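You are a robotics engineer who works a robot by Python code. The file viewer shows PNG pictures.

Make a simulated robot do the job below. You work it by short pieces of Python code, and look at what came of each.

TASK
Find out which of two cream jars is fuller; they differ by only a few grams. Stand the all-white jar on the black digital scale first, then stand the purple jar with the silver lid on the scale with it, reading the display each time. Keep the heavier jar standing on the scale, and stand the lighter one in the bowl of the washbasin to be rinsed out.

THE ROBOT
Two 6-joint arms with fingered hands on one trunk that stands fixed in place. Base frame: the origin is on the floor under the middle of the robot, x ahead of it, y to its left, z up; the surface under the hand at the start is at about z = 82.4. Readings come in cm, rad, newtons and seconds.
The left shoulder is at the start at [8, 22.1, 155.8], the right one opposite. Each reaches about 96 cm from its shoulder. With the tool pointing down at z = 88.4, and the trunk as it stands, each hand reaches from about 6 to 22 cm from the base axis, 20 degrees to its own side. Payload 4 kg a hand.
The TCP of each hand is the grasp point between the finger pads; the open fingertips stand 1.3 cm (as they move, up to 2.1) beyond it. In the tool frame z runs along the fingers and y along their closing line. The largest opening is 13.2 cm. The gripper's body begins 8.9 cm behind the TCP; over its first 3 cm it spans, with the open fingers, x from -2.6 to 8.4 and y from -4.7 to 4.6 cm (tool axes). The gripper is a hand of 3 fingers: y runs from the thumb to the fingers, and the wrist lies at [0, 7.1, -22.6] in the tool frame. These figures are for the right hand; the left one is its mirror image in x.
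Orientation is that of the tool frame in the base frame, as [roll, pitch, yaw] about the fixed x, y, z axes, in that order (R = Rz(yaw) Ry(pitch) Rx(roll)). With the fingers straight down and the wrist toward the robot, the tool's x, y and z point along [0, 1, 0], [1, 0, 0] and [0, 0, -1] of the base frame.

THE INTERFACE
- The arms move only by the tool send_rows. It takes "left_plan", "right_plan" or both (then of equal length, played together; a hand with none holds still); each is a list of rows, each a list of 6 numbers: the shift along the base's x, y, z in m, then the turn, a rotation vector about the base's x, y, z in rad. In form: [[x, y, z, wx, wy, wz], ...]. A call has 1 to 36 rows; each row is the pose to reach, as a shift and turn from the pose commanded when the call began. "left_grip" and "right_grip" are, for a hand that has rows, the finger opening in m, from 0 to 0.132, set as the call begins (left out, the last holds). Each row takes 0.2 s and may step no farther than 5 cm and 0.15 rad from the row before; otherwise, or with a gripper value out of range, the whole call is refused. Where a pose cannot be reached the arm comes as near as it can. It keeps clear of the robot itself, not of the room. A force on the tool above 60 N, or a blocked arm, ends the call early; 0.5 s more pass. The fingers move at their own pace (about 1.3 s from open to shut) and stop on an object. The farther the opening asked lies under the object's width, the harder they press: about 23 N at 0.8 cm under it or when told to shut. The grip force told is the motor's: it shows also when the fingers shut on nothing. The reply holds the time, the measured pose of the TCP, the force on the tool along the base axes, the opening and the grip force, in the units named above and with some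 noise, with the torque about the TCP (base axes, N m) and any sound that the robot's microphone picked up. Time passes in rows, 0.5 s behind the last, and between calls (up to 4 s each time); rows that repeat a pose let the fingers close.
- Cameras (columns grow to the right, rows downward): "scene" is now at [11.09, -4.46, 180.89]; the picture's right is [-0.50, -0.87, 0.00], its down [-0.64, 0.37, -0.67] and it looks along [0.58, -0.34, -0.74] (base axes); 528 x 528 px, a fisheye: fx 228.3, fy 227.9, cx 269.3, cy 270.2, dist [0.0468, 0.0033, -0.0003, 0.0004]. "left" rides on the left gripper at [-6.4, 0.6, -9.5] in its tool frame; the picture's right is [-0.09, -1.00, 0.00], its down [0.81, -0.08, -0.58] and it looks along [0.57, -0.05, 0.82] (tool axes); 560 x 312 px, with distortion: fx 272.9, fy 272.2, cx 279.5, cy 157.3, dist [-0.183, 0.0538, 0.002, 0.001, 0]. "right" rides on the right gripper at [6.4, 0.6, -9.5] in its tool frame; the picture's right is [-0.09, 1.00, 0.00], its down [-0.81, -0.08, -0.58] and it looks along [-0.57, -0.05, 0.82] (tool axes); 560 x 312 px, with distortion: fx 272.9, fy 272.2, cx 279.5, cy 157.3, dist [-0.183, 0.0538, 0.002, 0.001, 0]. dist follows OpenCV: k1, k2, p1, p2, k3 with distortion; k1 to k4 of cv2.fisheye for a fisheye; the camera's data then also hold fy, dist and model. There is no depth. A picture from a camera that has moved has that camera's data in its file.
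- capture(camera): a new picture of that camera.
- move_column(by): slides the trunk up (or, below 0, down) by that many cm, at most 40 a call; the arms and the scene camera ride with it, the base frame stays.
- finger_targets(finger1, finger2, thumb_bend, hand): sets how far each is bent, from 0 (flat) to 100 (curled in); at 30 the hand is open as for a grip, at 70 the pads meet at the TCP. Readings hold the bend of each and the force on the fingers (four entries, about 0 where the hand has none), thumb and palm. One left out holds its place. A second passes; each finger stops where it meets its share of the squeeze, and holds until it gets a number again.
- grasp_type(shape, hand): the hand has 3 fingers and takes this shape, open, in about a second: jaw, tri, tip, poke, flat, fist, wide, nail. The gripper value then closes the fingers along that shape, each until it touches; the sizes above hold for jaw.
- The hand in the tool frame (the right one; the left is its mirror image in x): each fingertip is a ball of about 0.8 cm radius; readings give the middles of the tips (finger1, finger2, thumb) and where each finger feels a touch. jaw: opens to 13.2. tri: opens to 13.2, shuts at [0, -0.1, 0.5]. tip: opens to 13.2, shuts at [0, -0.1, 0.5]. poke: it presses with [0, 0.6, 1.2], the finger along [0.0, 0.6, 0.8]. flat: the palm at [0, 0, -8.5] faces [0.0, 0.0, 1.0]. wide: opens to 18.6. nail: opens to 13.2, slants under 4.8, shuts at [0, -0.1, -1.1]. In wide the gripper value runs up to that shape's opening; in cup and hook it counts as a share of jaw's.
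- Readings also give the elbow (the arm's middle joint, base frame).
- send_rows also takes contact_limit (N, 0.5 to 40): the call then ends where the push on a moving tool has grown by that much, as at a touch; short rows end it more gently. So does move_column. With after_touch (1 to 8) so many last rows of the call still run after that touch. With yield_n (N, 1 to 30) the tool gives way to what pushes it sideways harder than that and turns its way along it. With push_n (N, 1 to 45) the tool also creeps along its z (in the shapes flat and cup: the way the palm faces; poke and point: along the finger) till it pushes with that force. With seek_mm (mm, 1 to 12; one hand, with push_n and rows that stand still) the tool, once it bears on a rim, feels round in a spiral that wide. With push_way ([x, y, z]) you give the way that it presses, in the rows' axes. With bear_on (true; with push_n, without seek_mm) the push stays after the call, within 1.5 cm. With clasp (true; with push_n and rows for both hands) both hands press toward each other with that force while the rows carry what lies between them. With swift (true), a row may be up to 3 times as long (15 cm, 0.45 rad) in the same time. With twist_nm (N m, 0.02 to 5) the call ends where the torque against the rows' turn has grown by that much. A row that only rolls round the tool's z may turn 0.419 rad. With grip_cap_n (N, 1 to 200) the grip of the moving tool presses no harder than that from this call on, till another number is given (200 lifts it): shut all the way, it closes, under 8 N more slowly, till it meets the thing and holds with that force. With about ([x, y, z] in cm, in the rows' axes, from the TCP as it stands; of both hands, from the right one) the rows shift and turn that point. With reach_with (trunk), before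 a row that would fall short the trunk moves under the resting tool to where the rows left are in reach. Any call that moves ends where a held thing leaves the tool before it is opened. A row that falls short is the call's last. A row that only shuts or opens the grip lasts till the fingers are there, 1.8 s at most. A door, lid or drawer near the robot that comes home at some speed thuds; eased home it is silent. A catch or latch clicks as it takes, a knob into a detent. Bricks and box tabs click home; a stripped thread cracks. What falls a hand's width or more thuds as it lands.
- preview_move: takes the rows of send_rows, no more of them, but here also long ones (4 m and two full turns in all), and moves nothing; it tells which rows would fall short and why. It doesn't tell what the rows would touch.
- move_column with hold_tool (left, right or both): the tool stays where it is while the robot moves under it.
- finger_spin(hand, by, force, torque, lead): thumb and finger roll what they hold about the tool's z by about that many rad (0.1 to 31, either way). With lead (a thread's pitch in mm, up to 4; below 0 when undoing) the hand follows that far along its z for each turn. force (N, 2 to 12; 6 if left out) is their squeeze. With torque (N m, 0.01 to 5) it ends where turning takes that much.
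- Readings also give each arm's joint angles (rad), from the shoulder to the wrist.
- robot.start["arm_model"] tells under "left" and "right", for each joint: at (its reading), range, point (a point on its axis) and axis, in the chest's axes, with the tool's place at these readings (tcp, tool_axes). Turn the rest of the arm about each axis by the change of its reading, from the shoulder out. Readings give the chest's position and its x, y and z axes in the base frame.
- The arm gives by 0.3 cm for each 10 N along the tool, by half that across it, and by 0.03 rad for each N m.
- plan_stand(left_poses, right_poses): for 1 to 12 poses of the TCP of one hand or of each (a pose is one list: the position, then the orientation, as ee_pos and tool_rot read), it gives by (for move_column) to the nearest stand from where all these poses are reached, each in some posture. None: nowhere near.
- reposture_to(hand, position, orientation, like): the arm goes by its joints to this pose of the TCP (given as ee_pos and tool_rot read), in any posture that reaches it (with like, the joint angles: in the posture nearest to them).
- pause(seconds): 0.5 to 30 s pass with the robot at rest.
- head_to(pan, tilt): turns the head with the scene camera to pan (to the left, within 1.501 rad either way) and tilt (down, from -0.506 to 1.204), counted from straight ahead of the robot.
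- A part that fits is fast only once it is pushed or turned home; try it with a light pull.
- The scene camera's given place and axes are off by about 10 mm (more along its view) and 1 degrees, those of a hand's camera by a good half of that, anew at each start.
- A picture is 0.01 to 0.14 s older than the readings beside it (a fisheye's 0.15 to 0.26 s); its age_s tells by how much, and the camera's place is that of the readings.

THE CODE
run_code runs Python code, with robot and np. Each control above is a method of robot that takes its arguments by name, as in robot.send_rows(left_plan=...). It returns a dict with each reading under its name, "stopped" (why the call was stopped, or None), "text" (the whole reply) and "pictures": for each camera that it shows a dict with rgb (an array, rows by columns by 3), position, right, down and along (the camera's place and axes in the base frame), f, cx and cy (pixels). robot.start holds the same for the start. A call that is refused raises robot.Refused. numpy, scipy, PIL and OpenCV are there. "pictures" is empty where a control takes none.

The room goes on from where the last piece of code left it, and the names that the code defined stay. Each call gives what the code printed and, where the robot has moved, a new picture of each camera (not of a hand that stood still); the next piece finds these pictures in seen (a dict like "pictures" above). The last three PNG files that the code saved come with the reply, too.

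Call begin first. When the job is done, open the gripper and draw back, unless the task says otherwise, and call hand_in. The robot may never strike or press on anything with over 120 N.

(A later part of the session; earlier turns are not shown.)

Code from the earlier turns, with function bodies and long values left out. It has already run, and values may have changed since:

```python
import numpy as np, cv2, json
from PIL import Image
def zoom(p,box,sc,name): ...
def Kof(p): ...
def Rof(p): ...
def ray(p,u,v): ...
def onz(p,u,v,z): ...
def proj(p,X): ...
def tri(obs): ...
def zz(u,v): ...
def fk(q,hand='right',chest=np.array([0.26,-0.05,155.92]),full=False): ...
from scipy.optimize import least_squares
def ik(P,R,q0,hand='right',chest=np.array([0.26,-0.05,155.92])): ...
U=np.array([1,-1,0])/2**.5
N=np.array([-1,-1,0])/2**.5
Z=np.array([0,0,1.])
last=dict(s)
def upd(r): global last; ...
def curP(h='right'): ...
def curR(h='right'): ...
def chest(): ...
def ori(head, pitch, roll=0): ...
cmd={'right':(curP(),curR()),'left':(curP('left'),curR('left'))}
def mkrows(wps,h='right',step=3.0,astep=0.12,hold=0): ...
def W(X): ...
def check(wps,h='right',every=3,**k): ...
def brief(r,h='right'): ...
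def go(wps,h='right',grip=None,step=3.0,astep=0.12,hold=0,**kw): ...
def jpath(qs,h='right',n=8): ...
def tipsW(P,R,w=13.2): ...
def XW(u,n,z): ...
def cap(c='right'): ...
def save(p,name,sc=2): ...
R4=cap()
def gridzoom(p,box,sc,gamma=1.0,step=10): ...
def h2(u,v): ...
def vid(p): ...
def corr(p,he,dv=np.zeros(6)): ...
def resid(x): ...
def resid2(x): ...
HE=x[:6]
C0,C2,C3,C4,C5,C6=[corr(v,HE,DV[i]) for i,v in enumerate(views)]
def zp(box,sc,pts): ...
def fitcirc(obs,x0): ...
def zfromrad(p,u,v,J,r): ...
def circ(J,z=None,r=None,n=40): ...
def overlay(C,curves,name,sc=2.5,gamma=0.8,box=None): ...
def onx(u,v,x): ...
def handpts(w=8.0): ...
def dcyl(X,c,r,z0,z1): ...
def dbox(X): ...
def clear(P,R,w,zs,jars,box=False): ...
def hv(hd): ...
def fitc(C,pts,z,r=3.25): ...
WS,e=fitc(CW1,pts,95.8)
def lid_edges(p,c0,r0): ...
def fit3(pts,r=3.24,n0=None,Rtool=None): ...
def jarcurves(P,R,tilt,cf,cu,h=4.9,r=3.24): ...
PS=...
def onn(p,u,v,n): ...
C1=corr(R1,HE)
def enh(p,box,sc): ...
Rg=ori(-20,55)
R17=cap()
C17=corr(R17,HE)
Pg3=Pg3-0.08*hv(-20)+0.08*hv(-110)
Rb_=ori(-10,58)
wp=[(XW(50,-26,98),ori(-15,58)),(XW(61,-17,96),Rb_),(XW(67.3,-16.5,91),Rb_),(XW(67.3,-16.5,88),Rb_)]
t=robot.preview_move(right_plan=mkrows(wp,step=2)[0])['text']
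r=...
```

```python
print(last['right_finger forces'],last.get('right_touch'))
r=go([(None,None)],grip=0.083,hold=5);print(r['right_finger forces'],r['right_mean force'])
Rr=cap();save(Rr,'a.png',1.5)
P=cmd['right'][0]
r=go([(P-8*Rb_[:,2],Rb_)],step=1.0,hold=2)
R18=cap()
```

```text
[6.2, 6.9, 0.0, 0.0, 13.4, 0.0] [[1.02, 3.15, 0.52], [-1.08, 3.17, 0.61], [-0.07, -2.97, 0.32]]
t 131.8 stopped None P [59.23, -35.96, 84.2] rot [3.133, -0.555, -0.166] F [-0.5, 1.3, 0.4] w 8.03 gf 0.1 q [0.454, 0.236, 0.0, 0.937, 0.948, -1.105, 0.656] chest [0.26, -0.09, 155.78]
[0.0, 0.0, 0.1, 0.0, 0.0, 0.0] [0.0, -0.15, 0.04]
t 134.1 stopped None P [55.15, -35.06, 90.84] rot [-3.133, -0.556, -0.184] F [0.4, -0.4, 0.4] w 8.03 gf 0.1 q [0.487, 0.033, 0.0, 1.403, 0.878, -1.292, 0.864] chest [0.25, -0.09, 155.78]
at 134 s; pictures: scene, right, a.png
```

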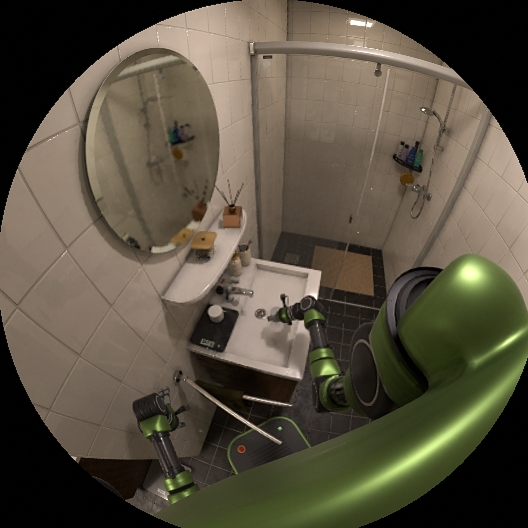

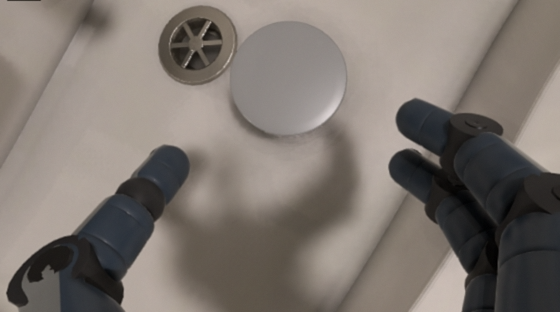

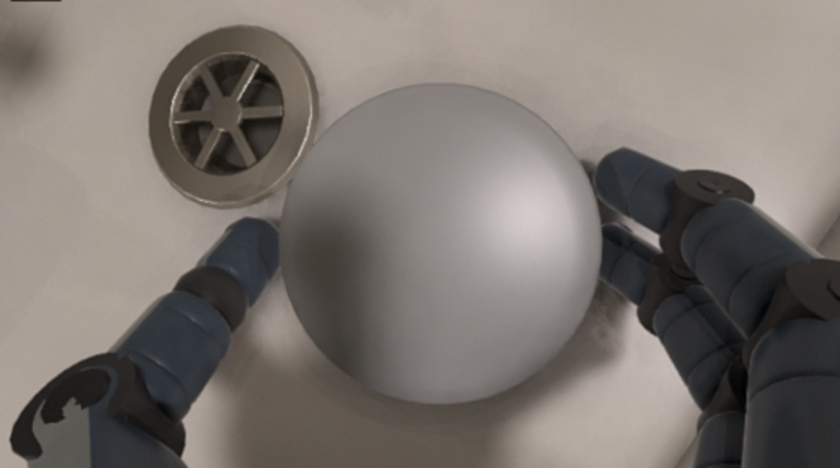

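```python
wp=[(XW(58,-15,102),ori(0,42)),(XW(53,-19,108),ori(20,22))]
t=robot.preview_move(right_plan=mkrows(wp,step=2,astep=.08)[0])['text'];print(t)
if 'every row' in t:
    r=go(wp,step=2,astep=.08,grip=0.132,hold=3)
    R19=cap();save(R19,'a.png',2.5)
    r=go([(XW(53,-19,120),ori(30,5,0)),(XW(53,-21,131),ori(32,8,0))],hold=3)
    R20=cap()
    im=Image.new('RGB',(1300,1300));im.paste(gridzoom(R4,(130,0,390,130),5),(0,0));im.paste(gridzoom(R20,(130,0,390,130),5),(0,650));im.save('b.png')
```

```text
every row is in reach
right fingertips at the last pose, as now bent (base frame): [[53.5, -28.3, 108.8], [52.6, -28.6, 106.6], [49.5, -19.2, 107.9]]
t 137.6 stopped None P [50.8, -23.94, 107.99] rot [-3.106, -1.184, 0.314] F [0.3, 0.8, -0.4] w 13.07 gf 0.0 q [0.552, -0.216, 0.0, 1.841, 1.29, -1.649, 0.3] chest [0.13, 0.0, 155.79]
t 139.9 stopped None P [52.47, -22.89, 130.97] rot [-3.083, -1.429, 0.503] F [1.1, 0.1, -1.3] w 13.07 gf 0.0 q [0.571, 0.005, 0.0, 2.152, 1.632, -1.847, 0.677] chest [0.15, -0.01, 155.79]
at 140 s; pictures: scene, right, a.png, b.png
```

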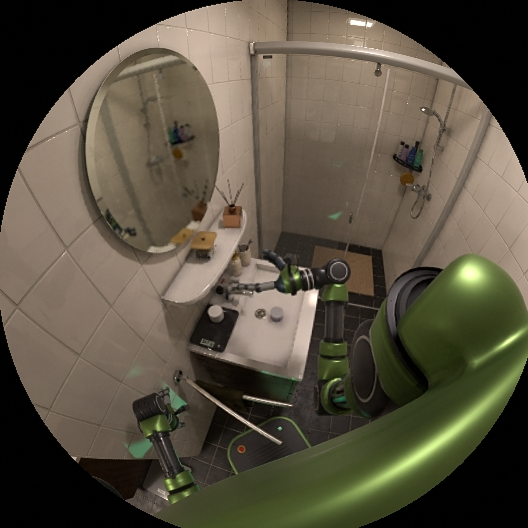

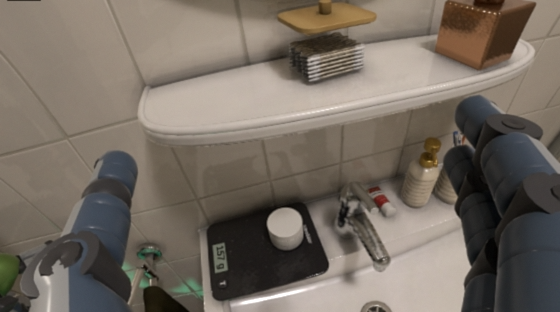

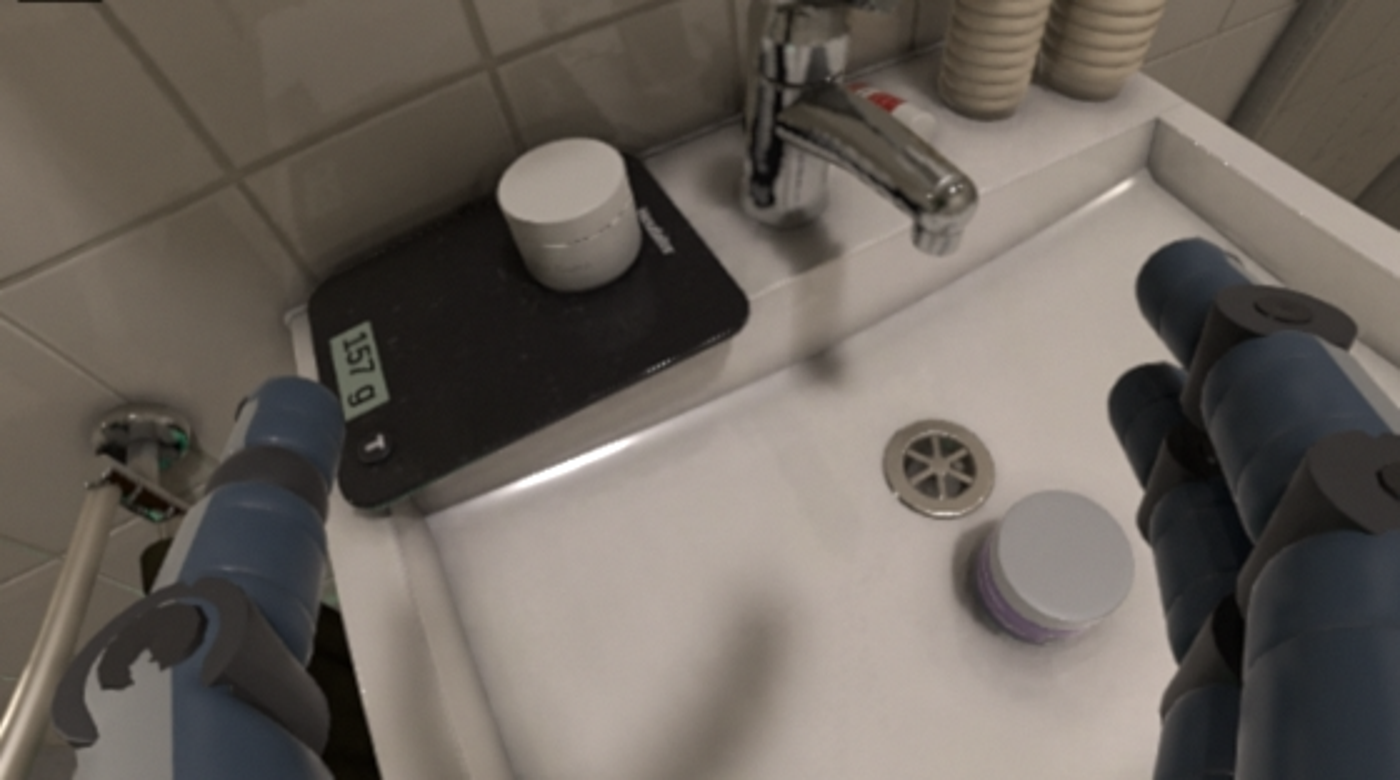

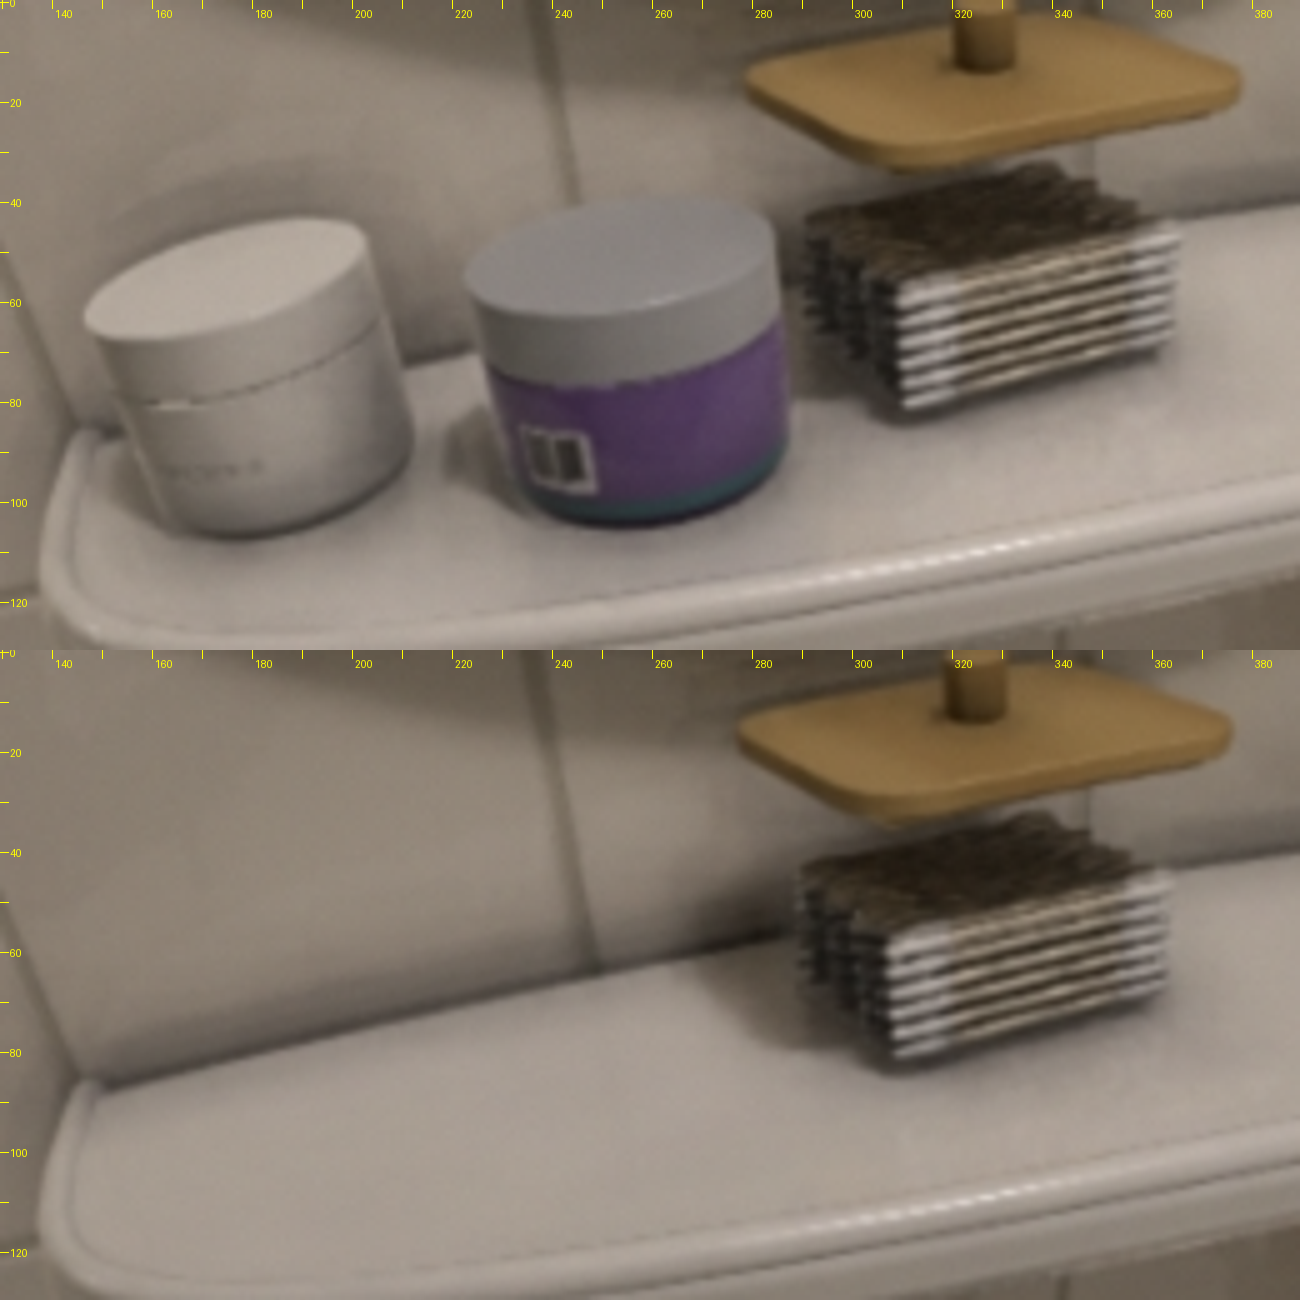

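```python
def fitw(C,pts,x0,r=3.24):
    rays=np.array([ray(C,u,v) for u,v in pts]);o=C['position']
    def f(x):
        n=Z+x[3]*U+x[4]*N;n/=np.linalg.norm(n);c=x[:3];t=((c-o)@n)/(rays@n);return np.linalg.norm(o+rays*t[:,None]-c,axis=1)-r
    so=least_squares(f,np.r_[x0,0,0],loss='soft_l1',f_scale=.02);return W(so.x[:3]),np.degrees(np.arctan(so.x[3:]))
print(fitw(corr(R18,HE),lid_edges(R18,(289,78),57),XW(67.3,-16.5,86.4)))
print(fitw(corr(R19,HE),[(u/2.5-.3,v/2.5-.3) for u,v in [(991,556),(1010,511),(1058,491),(1108,511),(1133,565),(1114,611),(1066,626),(1012,603)]],XW(67.3,-16.5,86.4)))
r=go([(XW(54,-18,129),ori(25,10))],hold=1)
r=upd(robot.pause(seconds=3));Sx=cap('scene');zoom(Sx,(150,230,330,390),6,'a.png')
```

```text
(array([ 67.53, -16.5 ,  86.63]), array([ 3.01, -3.99]))
(array([ 67.74, -16.32,  85.97]), array([-12.55,  -1.94]))
t 141.0 stopped None P [50.99, -25.49, 128.92] rot [-3.103, -1.393, 0.404] F [0.0, 0.0, -0.8] w 13.07 gf 0.1 q [0.644, -0.07, 0.0, 2.194, 1.574, -1.829, 0.66] chest [0.24, 0.01, 155.72]
at 144 s; pictures: scene, right, a.png
```

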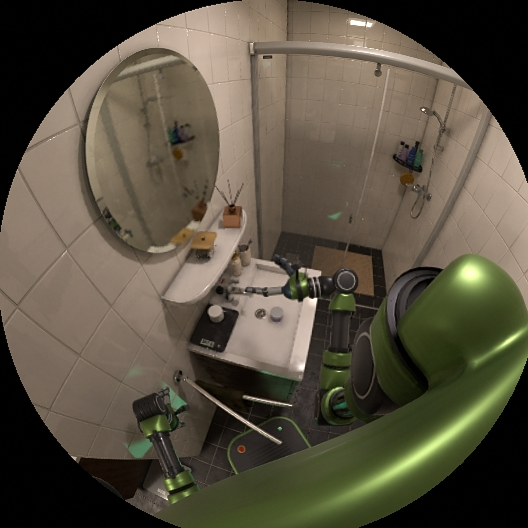

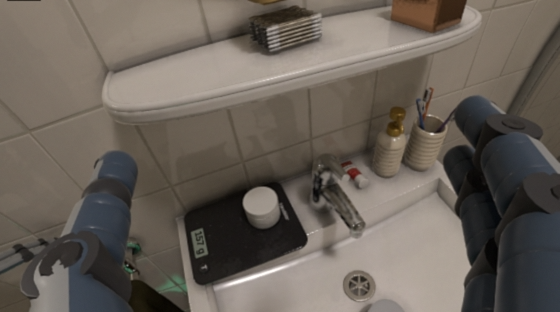

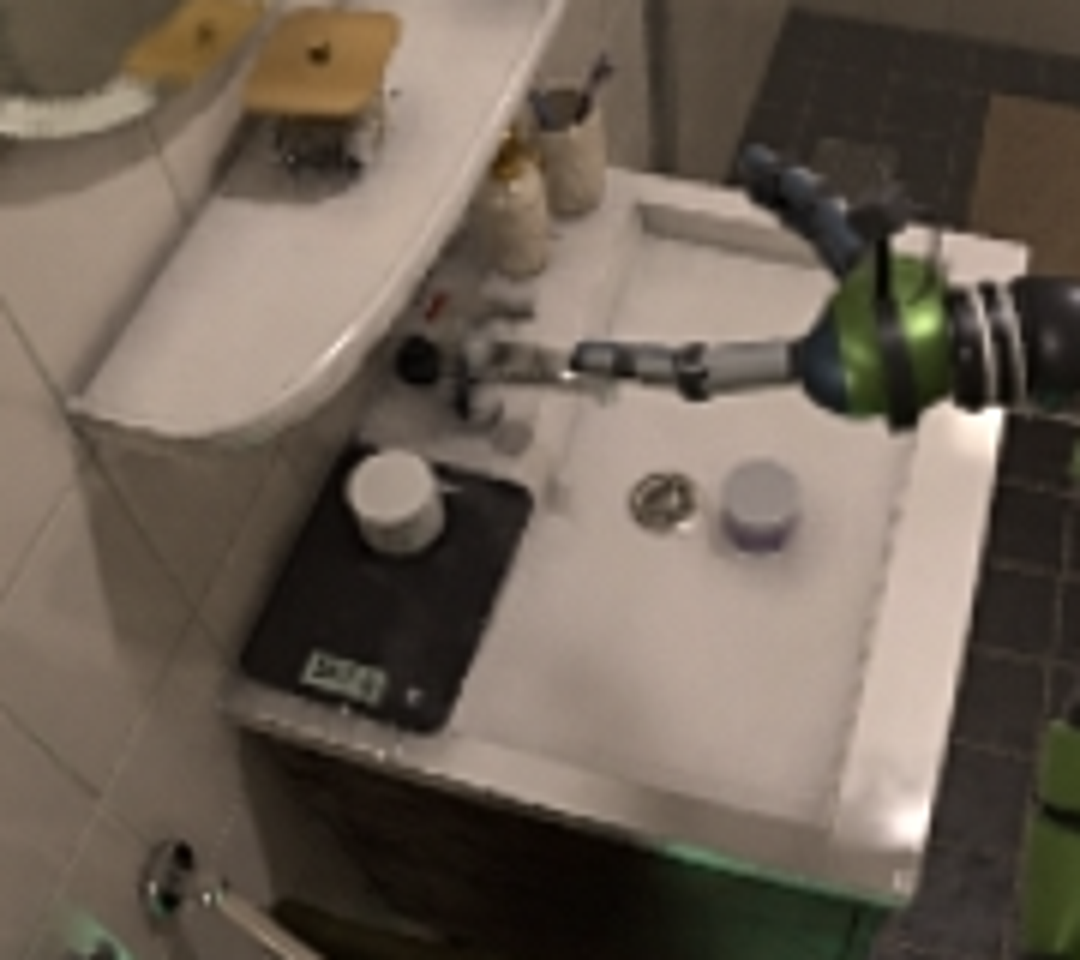

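```python
C19=corr(R19,HE)
c,e=fitc(C19,[(u/2.5-.3,v/2.5-.3) for u,v in [(991,556),(1010,511),(1058,491),(1108,511),(1133,565),(1114,611),(1066,626),(1012,603)]],86.45,3.24);print(W(c[:3]),e)
overlay(C19,[circ(c),circ(c,z=81.8,r=3.15)],'a.png',9,0.8,(375,180,475,275))
```

```text
[ 67.55 -16.26  86.45] [ 0.16 -0.09  0.1   0.25  0.09 -0.    0.03  0.25]
at 144 s; pictures: a.png
```

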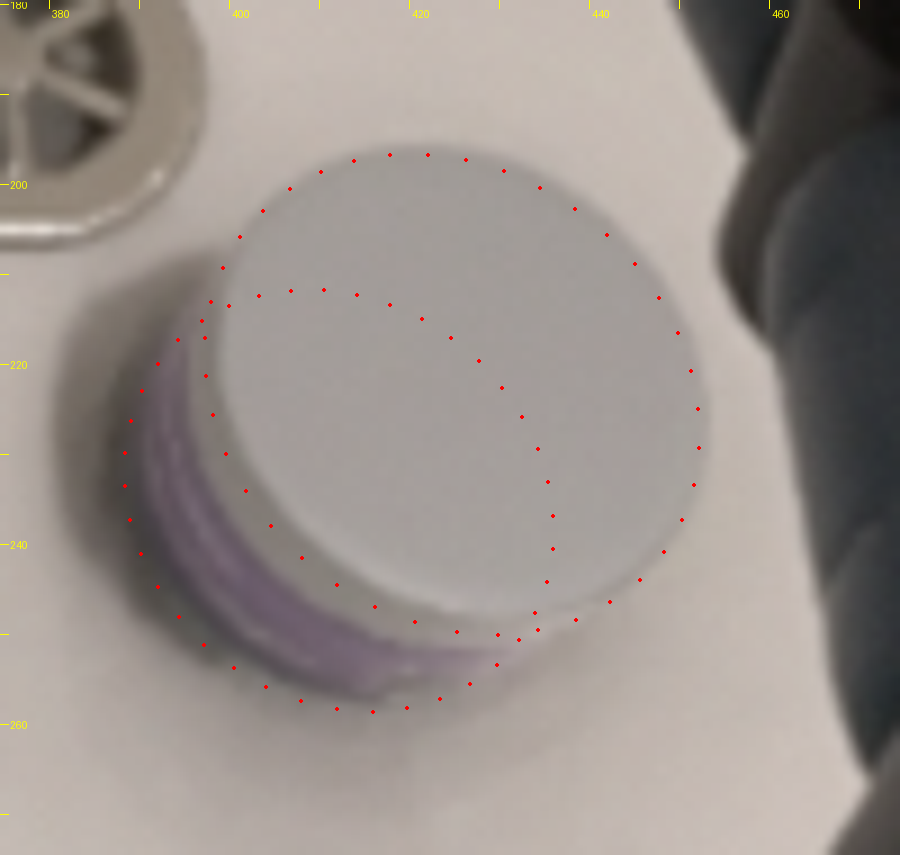

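Request:
hand_in()

```text
Handed in.
```

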